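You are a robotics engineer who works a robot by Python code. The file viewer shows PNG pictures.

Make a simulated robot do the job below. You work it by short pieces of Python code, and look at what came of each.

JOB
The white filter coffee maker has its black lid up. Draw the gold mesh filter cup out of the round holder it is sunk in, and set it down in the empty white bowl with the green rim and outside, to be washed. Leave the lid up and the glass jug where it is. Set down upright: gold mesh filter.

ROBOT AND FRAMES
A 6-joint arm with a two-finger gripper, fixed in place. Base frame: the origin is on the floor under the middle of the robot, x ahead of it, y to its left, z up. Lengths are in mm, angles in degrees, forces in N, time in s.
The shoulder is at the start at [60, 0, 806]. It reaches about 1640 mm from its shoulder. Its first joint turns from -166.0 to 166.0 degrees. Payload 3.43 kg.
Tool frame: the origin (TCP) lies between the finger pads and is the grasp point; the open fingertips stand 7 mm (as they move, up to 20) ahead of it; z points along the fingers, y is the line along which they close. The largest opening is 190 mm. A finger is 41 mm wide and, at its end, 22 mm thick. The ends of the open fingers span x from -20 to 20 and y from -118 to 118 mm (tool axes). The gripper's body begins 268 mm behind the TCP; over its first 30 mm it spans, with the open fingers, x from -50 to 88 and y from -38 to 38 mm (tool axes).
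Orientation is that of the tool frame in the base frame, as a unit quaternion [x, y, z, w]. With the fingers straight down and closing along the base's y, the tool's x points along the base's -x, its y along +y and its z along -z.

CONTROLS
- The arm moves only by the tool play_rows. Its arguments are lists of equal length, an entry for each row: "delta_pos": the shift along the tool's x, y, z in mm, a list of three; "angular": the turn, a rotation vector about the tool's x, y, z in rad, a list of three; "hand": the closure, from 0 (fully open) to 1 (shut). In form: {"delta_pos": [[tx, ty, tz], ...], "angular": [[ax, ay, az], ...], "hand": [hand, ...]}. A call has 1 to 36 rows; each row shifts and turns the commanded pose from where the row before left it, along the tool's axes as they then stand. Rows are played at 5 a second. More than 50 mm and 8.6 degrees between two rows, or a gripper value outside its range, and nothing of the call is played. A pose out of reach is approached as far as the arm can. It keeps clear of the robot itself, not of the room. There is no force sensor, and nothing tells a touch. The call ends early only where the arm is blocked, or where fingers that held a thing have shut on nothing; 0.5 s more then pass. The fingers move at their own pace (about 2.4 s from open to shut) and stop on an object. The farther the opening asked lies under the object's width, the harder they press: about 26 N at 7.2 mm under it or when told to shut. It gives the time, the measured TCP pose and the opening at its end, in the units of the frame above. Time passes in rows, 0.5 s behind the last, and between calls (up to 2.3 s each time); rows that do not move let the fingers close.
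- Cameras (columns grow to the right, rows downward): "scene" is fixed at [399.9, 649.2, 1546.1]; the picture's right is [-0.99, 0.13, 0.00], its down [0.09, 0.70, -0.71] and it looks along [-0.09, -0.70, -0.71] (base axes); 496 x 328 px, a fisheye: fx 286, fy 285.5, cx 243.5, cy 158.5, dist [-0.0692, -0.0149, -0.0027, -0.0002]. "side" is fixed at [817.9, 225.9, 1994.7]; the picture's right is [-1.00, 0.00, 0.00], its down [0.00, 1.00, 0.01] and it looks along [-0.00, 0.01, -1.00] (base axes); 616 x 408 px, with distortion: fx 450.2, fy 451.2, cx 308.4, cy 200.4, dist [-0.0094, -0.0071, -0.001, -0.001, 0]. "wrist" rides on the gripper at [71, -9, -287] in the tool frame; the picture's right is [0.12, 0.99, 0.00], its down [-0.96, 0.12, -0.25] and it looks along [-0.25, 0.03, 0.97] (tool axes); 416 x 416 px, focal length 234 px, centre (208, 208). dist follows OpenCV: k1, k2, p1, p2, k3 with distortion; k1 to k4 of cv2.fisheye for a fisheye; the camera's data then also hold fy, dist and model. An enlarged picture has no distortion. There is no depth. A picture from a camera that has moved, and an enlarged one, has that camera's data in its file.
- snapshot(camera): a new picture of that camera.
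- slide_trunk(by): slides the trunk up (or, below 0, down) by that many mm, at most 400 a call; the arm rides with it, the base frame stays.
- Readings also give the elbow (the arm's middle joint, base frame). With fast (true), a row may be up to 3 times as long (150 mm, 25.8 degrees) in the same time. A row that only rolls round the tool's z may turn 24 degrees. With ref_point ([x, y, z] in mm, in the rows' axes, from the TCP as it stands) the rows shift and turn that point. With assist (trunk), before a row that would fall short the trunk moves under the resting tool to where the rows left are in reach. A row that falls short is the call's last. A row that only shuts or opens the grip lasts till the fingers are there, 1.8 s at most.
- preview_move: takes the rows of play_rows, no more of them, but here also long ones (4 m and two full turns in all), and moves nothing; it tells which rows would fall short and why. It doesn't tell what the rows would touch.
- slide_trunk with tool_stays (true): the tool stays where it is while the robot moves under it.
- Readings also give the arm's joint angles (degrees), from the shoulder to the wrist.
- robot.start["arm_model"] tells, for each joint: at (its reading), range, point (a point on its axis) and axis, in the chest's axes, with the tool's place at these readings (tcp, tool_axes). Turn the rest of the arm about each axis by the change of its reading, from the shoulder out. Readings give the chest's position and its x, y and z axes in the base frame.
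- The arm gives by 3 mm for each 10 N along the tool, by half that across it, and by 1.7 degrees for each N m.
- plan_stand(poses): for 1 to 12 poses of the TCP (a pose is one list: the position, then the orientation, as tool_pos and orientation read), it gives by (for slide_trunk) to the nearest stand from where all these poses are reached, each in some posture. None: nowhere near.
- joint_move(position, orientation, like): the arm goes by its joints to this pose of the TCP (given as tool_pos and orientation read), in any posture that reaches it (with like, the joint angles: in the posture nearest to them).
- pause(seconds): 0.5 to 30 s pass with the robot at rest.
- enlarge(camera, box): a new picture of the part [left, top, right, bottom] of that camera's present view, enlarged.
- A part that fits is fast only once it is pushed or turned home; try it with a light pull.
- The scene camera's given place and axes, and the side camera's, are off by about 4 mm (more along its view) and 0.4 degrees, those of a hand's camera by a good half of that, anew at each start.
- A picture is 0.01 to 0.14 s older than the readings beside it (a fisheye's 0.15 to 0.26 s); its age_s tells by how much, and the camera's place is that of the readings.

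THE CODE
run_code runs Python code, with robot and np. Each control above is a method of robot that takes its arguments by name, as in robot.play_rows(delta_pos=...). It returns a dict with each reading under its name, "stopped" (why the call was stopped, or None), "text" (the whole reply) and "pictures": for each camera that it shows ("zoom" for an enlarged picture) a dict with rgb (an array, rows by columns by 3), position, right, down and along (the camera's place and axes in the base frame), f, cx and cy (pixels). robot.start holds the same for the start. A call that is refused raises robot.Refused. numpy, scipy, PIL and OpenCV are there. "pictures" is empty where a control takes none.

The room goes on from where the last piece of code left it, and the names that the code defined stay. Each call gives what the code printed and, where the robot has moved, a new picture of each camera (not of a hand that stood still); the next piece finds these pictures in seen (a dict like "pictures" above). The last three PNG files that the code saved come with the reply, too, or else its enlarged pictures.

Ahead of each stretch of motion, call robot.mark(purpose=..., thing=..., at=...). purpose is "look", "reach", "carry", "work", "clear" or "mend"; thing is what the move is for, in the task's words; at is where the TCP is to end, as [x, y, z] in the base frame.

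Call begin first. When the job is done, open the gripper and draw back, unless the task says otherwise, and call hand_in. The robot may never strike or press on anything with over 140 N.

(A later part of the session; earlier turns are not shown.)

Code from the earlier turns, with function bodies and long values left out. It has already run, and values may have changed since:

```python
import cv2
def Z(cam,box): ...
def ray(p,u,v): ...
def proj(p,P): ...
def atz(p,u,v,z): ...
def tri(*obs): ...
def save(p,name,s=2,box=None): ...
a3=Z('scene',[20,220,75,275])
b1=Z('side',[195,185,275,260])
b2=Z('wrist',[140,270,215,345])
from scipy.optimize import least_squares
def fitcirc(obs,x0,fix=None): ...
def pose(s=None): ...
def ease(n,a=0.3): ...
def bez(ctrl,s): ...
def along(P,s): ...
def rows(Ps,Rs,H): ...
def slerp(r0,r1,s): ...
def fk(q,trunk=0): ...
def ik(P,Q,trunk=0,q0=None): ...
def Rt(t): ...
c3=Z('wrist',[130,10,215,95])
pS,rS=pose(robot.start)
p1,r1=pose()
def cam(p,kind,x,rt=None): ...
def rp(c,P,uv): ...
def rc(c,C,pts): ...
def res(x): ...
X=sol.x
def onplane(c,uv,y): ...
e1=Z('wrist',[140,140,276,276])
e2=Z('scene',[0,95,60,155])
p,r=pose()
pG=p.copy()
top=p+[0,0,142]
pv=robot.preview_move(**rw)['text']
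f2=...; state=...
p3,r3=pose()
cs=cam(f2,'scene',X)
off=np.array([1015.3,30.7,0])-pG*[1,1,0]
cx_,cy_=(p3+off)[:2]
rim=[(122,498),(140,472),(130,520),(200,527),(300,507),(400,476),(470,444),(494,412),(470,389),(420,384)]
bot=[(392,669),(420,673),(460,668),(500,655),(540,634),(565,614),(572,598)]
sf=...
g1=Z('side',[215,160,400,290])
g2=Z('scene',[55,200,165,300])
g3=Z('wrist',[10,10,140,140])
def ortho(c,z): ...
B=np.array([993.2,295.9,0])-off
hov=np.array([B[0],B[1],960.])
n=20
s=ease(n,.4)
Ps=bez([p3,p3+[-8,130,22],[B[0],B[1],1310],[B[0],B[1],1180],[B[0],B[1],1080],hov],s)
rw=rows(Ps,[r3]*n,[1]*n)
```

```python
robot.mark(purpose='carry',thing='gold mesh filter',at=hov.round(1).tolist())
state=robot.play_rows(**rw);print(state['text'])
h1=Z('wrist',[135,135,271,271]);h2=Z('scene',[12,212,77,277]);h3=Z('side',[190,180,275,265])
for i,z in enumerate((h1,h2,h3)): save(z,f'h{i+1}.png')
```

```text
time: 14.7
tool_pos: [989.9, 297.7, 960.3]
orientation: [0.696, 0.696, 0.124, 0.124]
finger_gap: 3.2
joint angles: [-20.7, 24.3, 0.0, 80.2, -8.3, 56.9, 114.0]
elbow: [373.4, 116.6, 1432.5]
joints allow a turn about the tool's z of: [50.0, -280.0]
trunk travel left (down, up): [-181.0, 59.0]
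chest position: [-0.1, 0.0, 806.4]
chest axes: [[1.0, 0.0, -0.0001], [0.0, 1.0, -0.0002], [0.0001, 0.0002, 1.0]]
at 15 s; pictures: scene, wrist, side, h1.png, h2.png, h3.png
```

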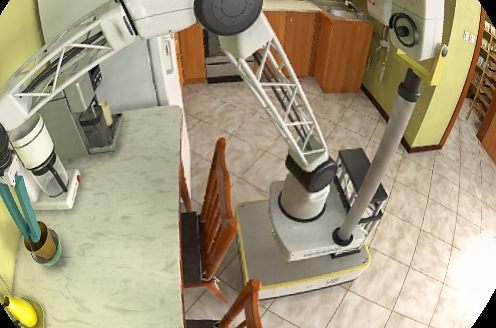

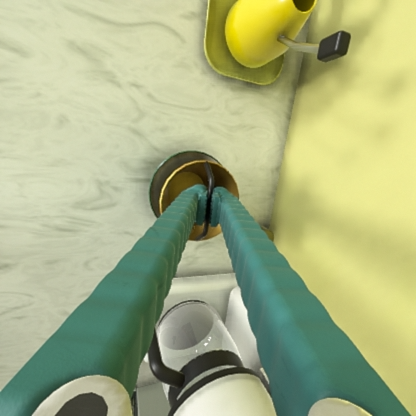

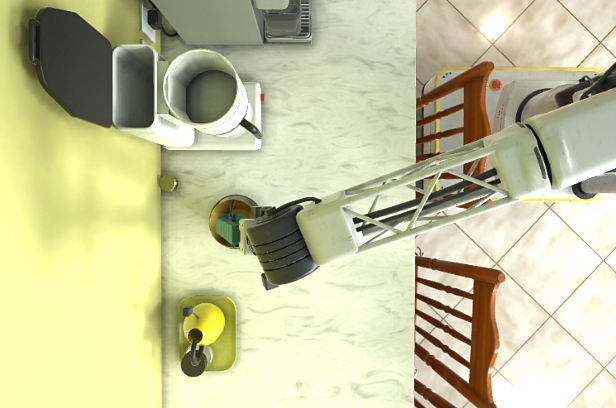

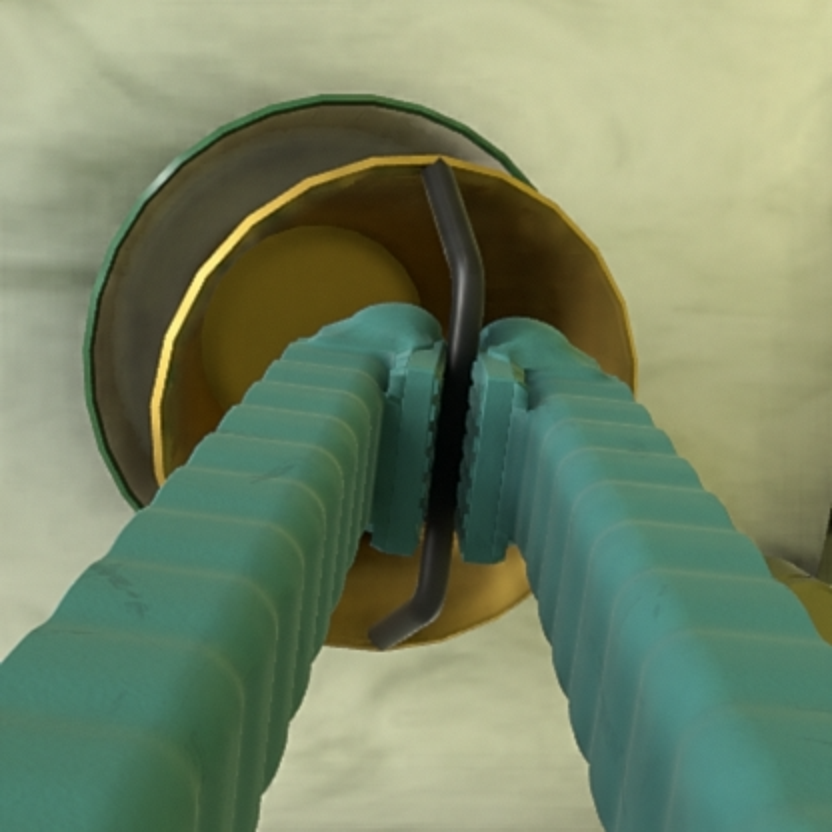

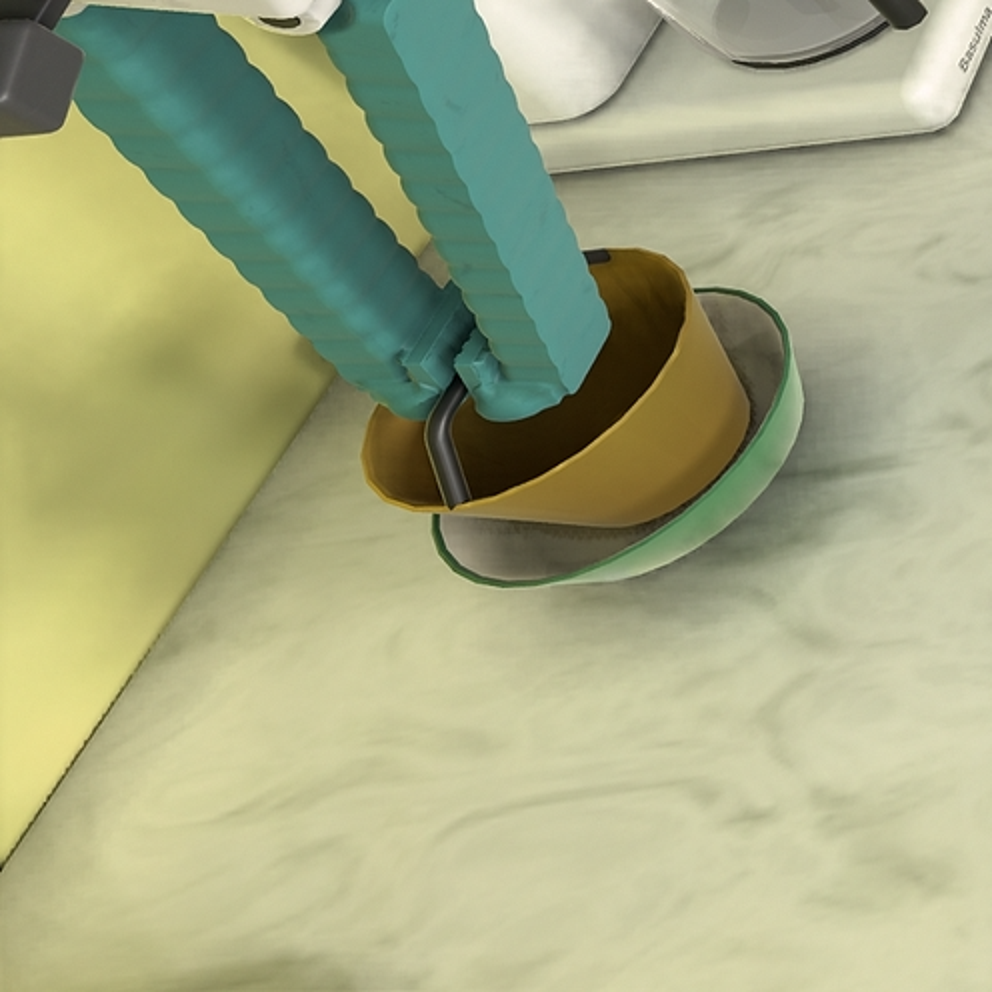

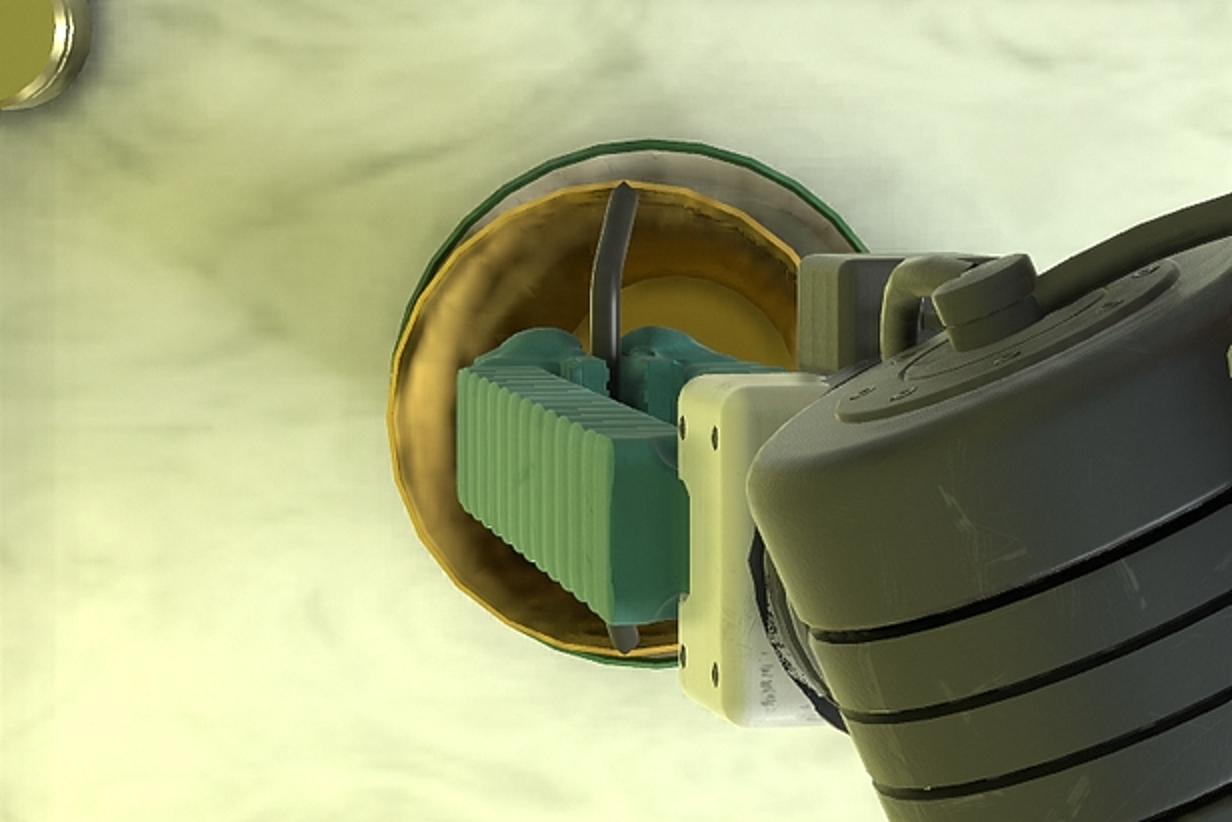

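```python
p4,r4=pose()
S4=cam(h3,'side',X);C4=cam(h2,'scene',X);W4=cam(h1,'wrist',X,r4)
fS=[(387,418),(625,181),(626,656),(457,250),(457,586),(795,252)]
fC=[(361,460),(385,500),(440,513),(375,410),(640,249),(690,290),(600,442),(520,487)]
fW=[(440,156),(638,380),(151,420),(380,651),(245,217),(562,204),(525,600)]
s1=least_squares(lambda q:rc(S4,q,fS)+rc(C4,q,fC)+rc(W4,q,fW),[990,296,933,57.7]);print('filter rim',s1.x.round(1),np.abs(s1.fun).max())
bS=[(658,144),(480,212),(840,224),(410,310),(650,664)]
bC=[(435,525),(465,575),(520,585),(715,290),(786,335),(700,495),(600,565)]
bW=[(345,98),(88,360),(165,175),(525,180),(130,495)]
s2=least_squares(lambda q:rc(S4,q,bS)+rc(C4,q,bC)+rc(W4,q,bW),[993,296,876,66]);print('bowl rim',s2.x.round(1),np.abs(s2.fun).max())
for nm,c,a,b in(('side',S4,fS,bS),('scene',C4,fC,bC),('wrist',W4,fW,bW)):
    print(nm,least_squares(lambda q:rc(c,[*q,s1.x[2],s1.x[3]],a),[990,296]).x.round(1),least_squares(lambda q:rc(c,[*q,s2.x[2],s2.x[3]],b),[990,296]).x.round(1))
# bowl floor ring
ringS=[(546,388),(668,266),(790,388),(668,510)];ringW0=[(355,325),(440,392),(525,340)];ringW1=[(268,470),(370,366),(497,510),(400,618)]
s3=least_squares(lambda q:rc(cam(b1,'side',X),q,ringS)+rc(cam(b2,'wrist',X,rS),q,ringW0)+rc(cam(c3,'wrist',X,r1),q,ringW1)+rc(cam(a3,'scene',X),q,[(562,510),(590,455),(640,415),(690,402)]),[993,296,824,29]);print('floor ring',s3.x.round(1),np.abs(s3.fun).max())
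```

```text
filter rim [989.8 296.6 934.   57.4] 1.6620014726049146
bowl rim [992.2 296.4 877.   66.5] 2.111451903447583
side [990.7 296.2] [992.8 296.3]
scene [990.2 296.2] [992.4 296.4]
wrist [988.9 297.2] [991.7 296.7]
floor ring [992.9 295.6 822.1  28.8] 2.044929067913014
at 15 s; pictures: none, as the robot has not moved
```

```python
p,r=pose();tgt=p+[2.5,0,-24.5];s=np.array([.2,.5,.75,.92,1]);n=len(s)
rw=rows(bez([p,tgt],s),[r]*n,[1]*n)
robot.mark(purpose='carry',thing='gold mesh filter',at=tgt.round(1).tolist())
state=robot.play_rows(**rw);print(state['text'])
i1=Z('wrist',[135,135,271,271]);i2=Z('scene',[12,212,77,277]);i3=Z('side',[190,180,275,265])
for i,z in enumerate((i1,i2,i3)): save(z,f'i{i+1}.png')
```

```text
time: 15.9
tool_pos: [994.3, 298.0, 938.7]
orientation: [0.696, 0.696, 0.125, 0.124]
finger_gap: 3.2
joint angles: [-20.6, 24.9, 0.0, 81.6, -8.4, 54.8, 114.2]
elbow: [377.5, 120.6, 1428.1]
joints allow a turn about the tool's z of: [50.0, -280.0]
trunk travel left (down, up): [-181.0, 59.0]
chest position: [-0.2, 0.0, 806.5]
chest axes: [[1.0, 0.0, 0.0001], [0.0, 1.0, -0.0002], [-0.0001, 0.0002, 1.0]]
at 16 s; pictures: scene, wrist, side, i1.png, i2.png, i3.png
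```

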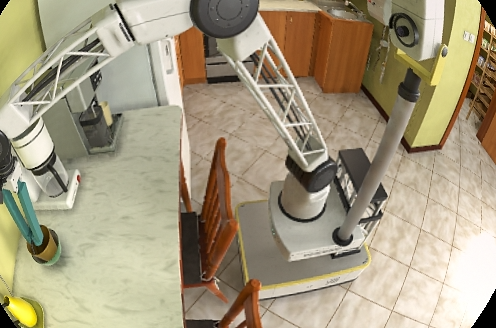

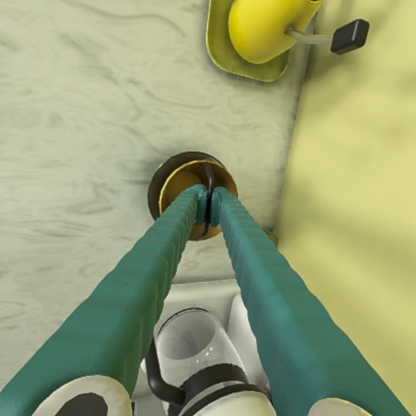

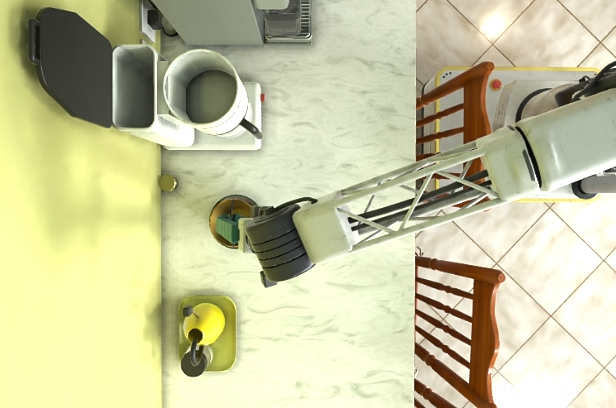

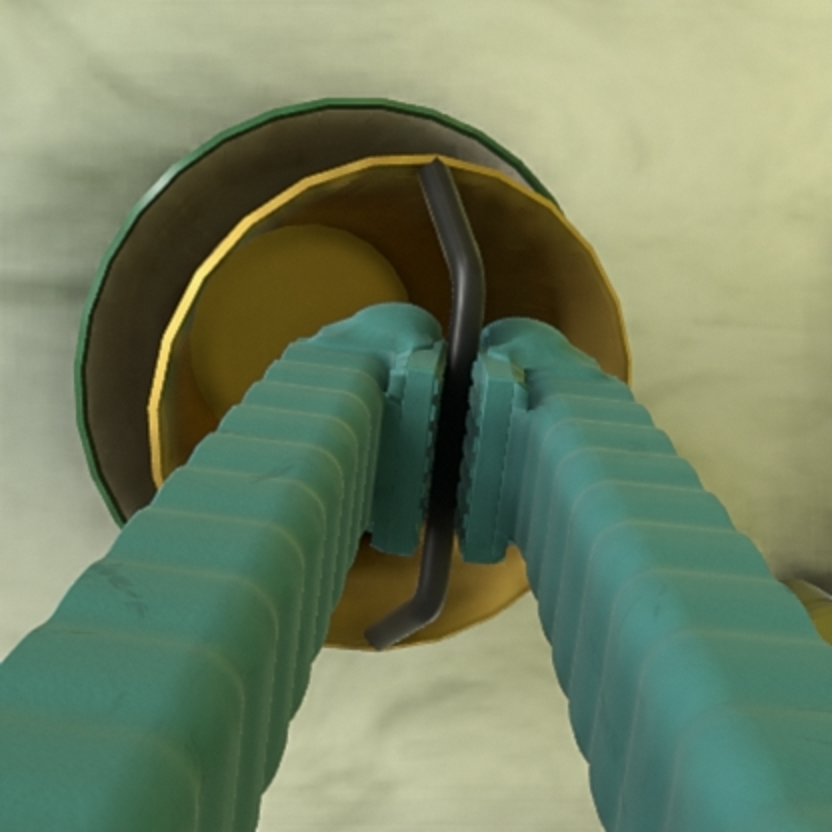

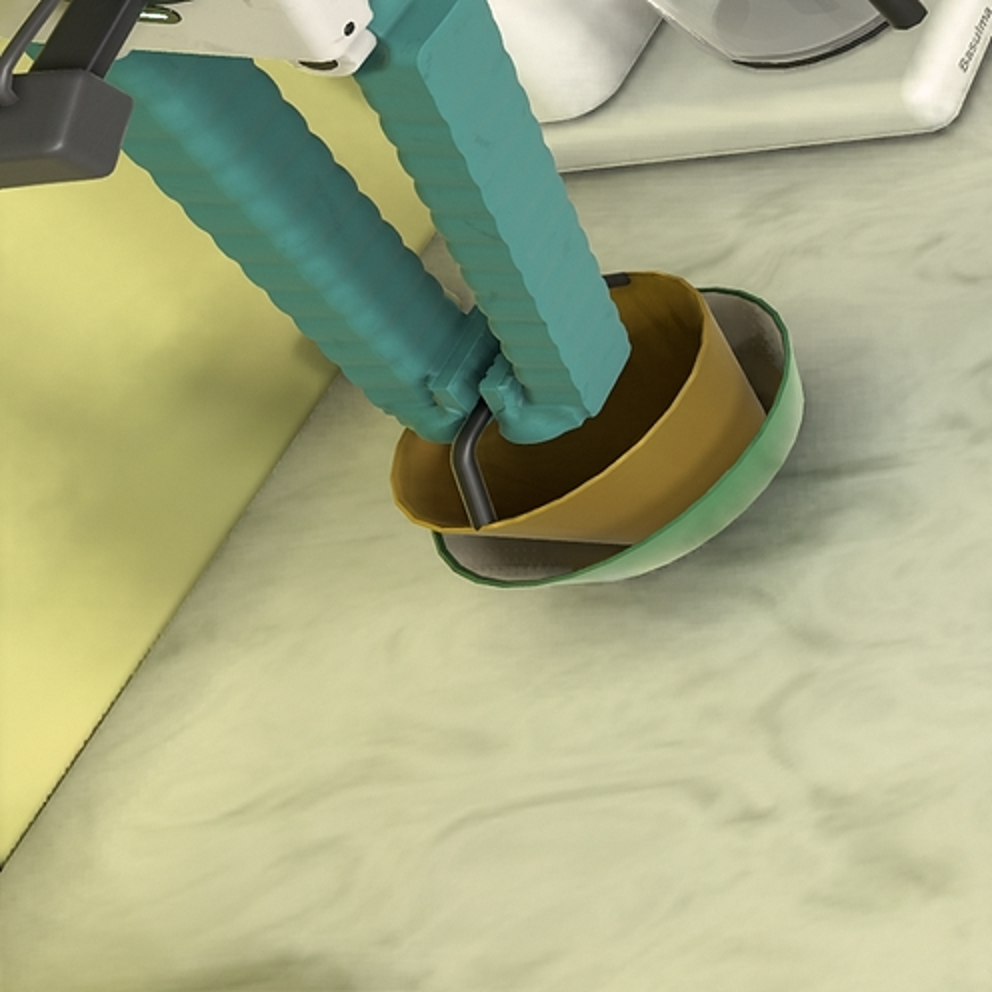

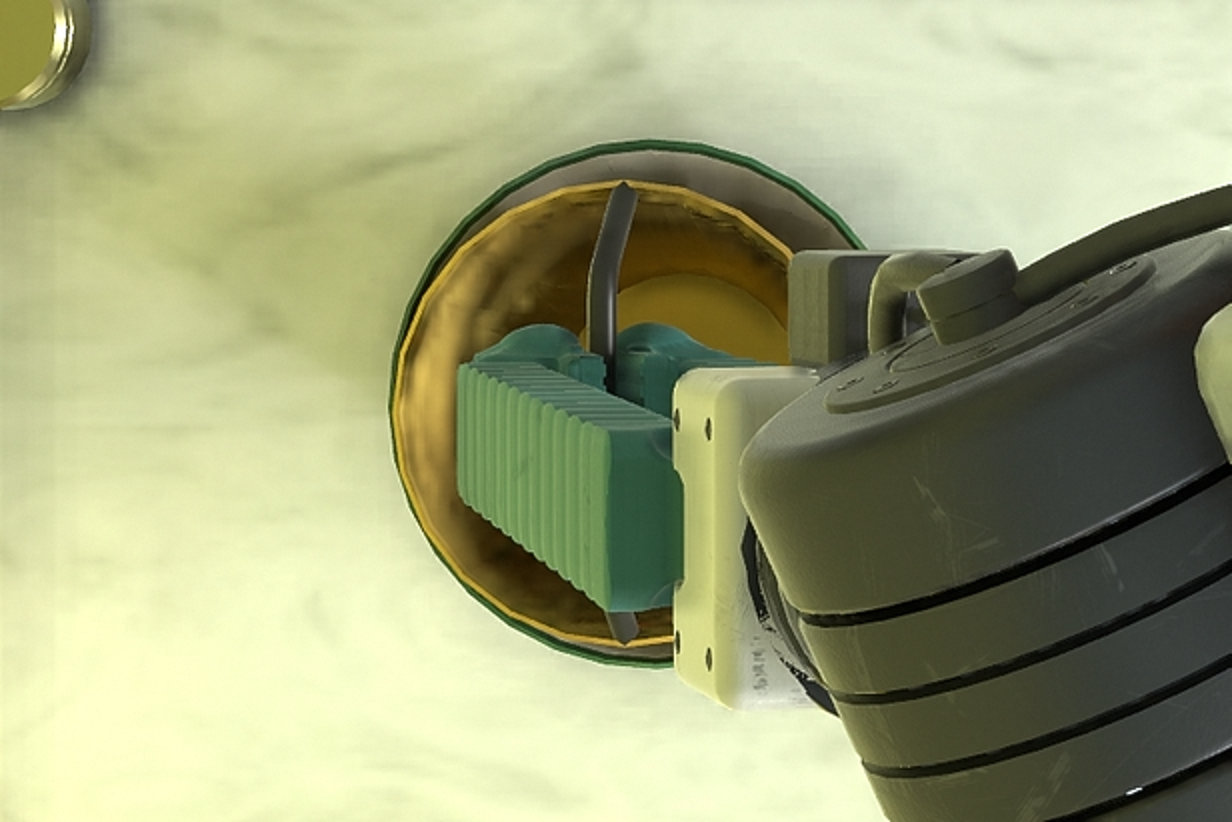

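```python
p,r=pose();end=p-180*r.apply([0,0,1]);n=12;s=ease(n,.4)
Ps=np.vstack([[p,p,p],bez([p,end],s)])
H=[0.875]*3+[0.875 if x*180<55 else 0.0 for x in s]
rw=rows(Ps,[r]*len(Ps),H)
robot.mark(purpose='clear',thing='gold mesh filter',at=end.round(1).tolist())
state=robot.play_rows(**rw);print(state['text'])
j1=Z('scene',[0,100,130,290]);j2=Z('scene',[12,212,77,277]);j3=Z('side',[15,0,330,270])
for i,z in enumerate((j1,j2,j3)): save(z,f'j{i+1}.png')
```

```text
time: 19.8
tool_pos: [931.1, 298.2, 1104.7]
orientation: [0.694, 0.698, 0.123, 0.123]
finger_gap: 168.0
joint angles: [-22.2, 18.9, 0.0, 72.5, -7.9, 70.0, 113.5]
elbow: [314.2, 105.2, 1458.5]
joints allow a turn about the tool's z of: [50.0, -280.0]
trunk travel left (down, up): [-181.0, 59.0]
chest position: [-0.0, 0.0, 806.4]
chest axes: [[1.0, 0.0, -0.0003], [0.0, 1.0, -0.0002], [0.0003, 0.0002, 1.0]]
at 20 s; pictures: scene, wrist, side, j1.png, j2.png, j3.png
```

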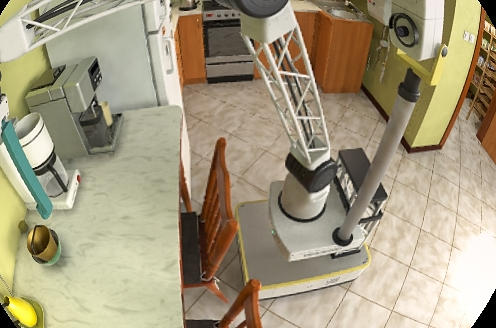

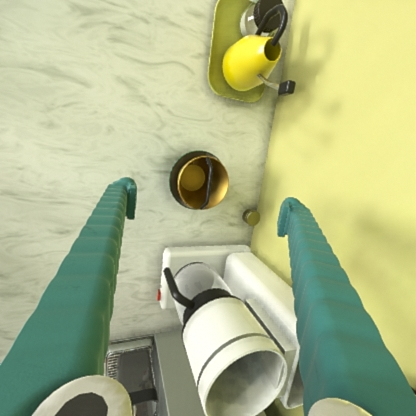

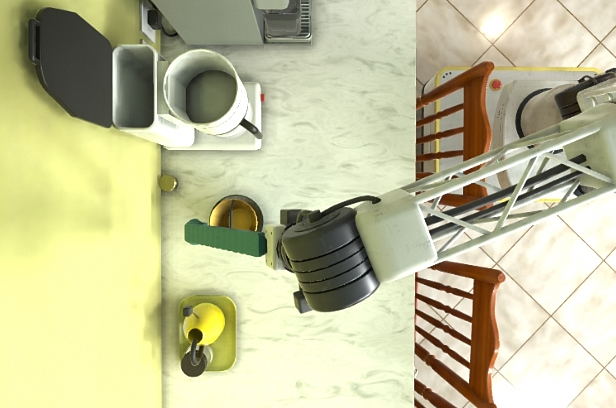

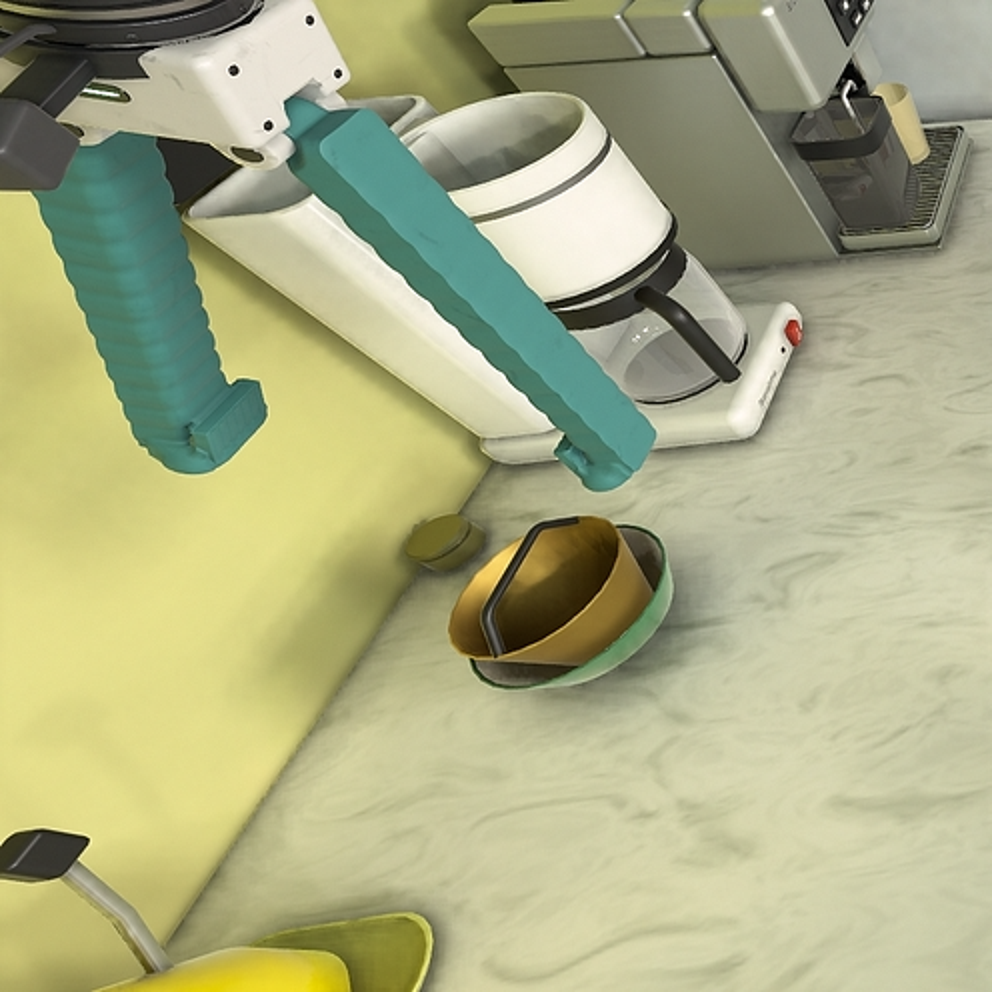

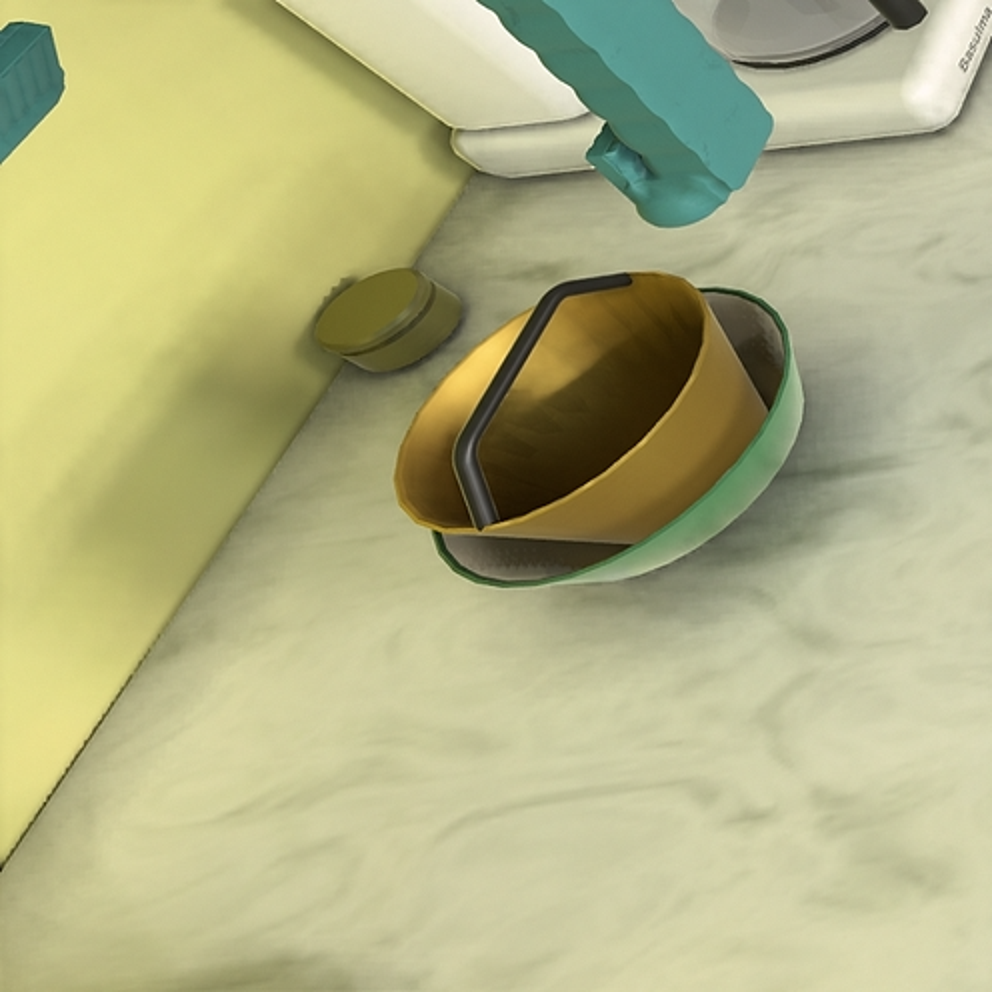

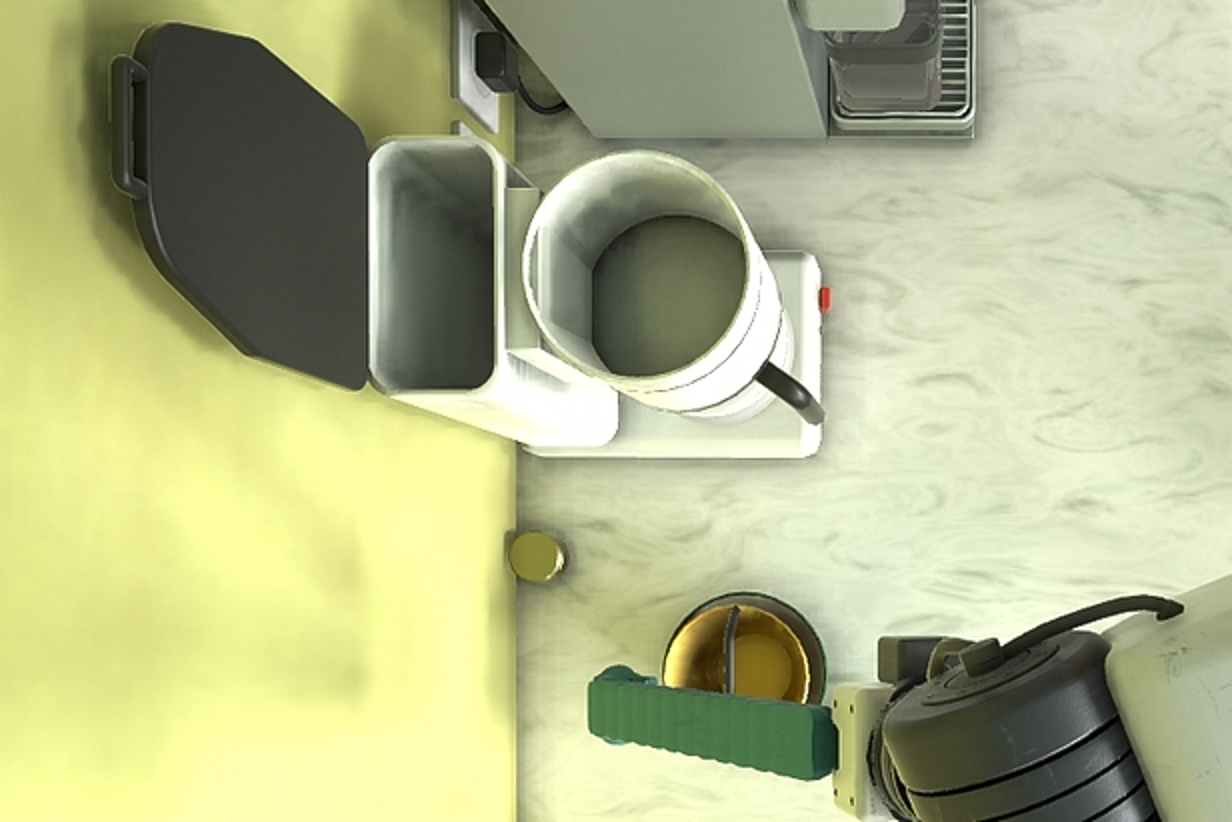

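Request:
hand_in()

```text
Handed in.
```

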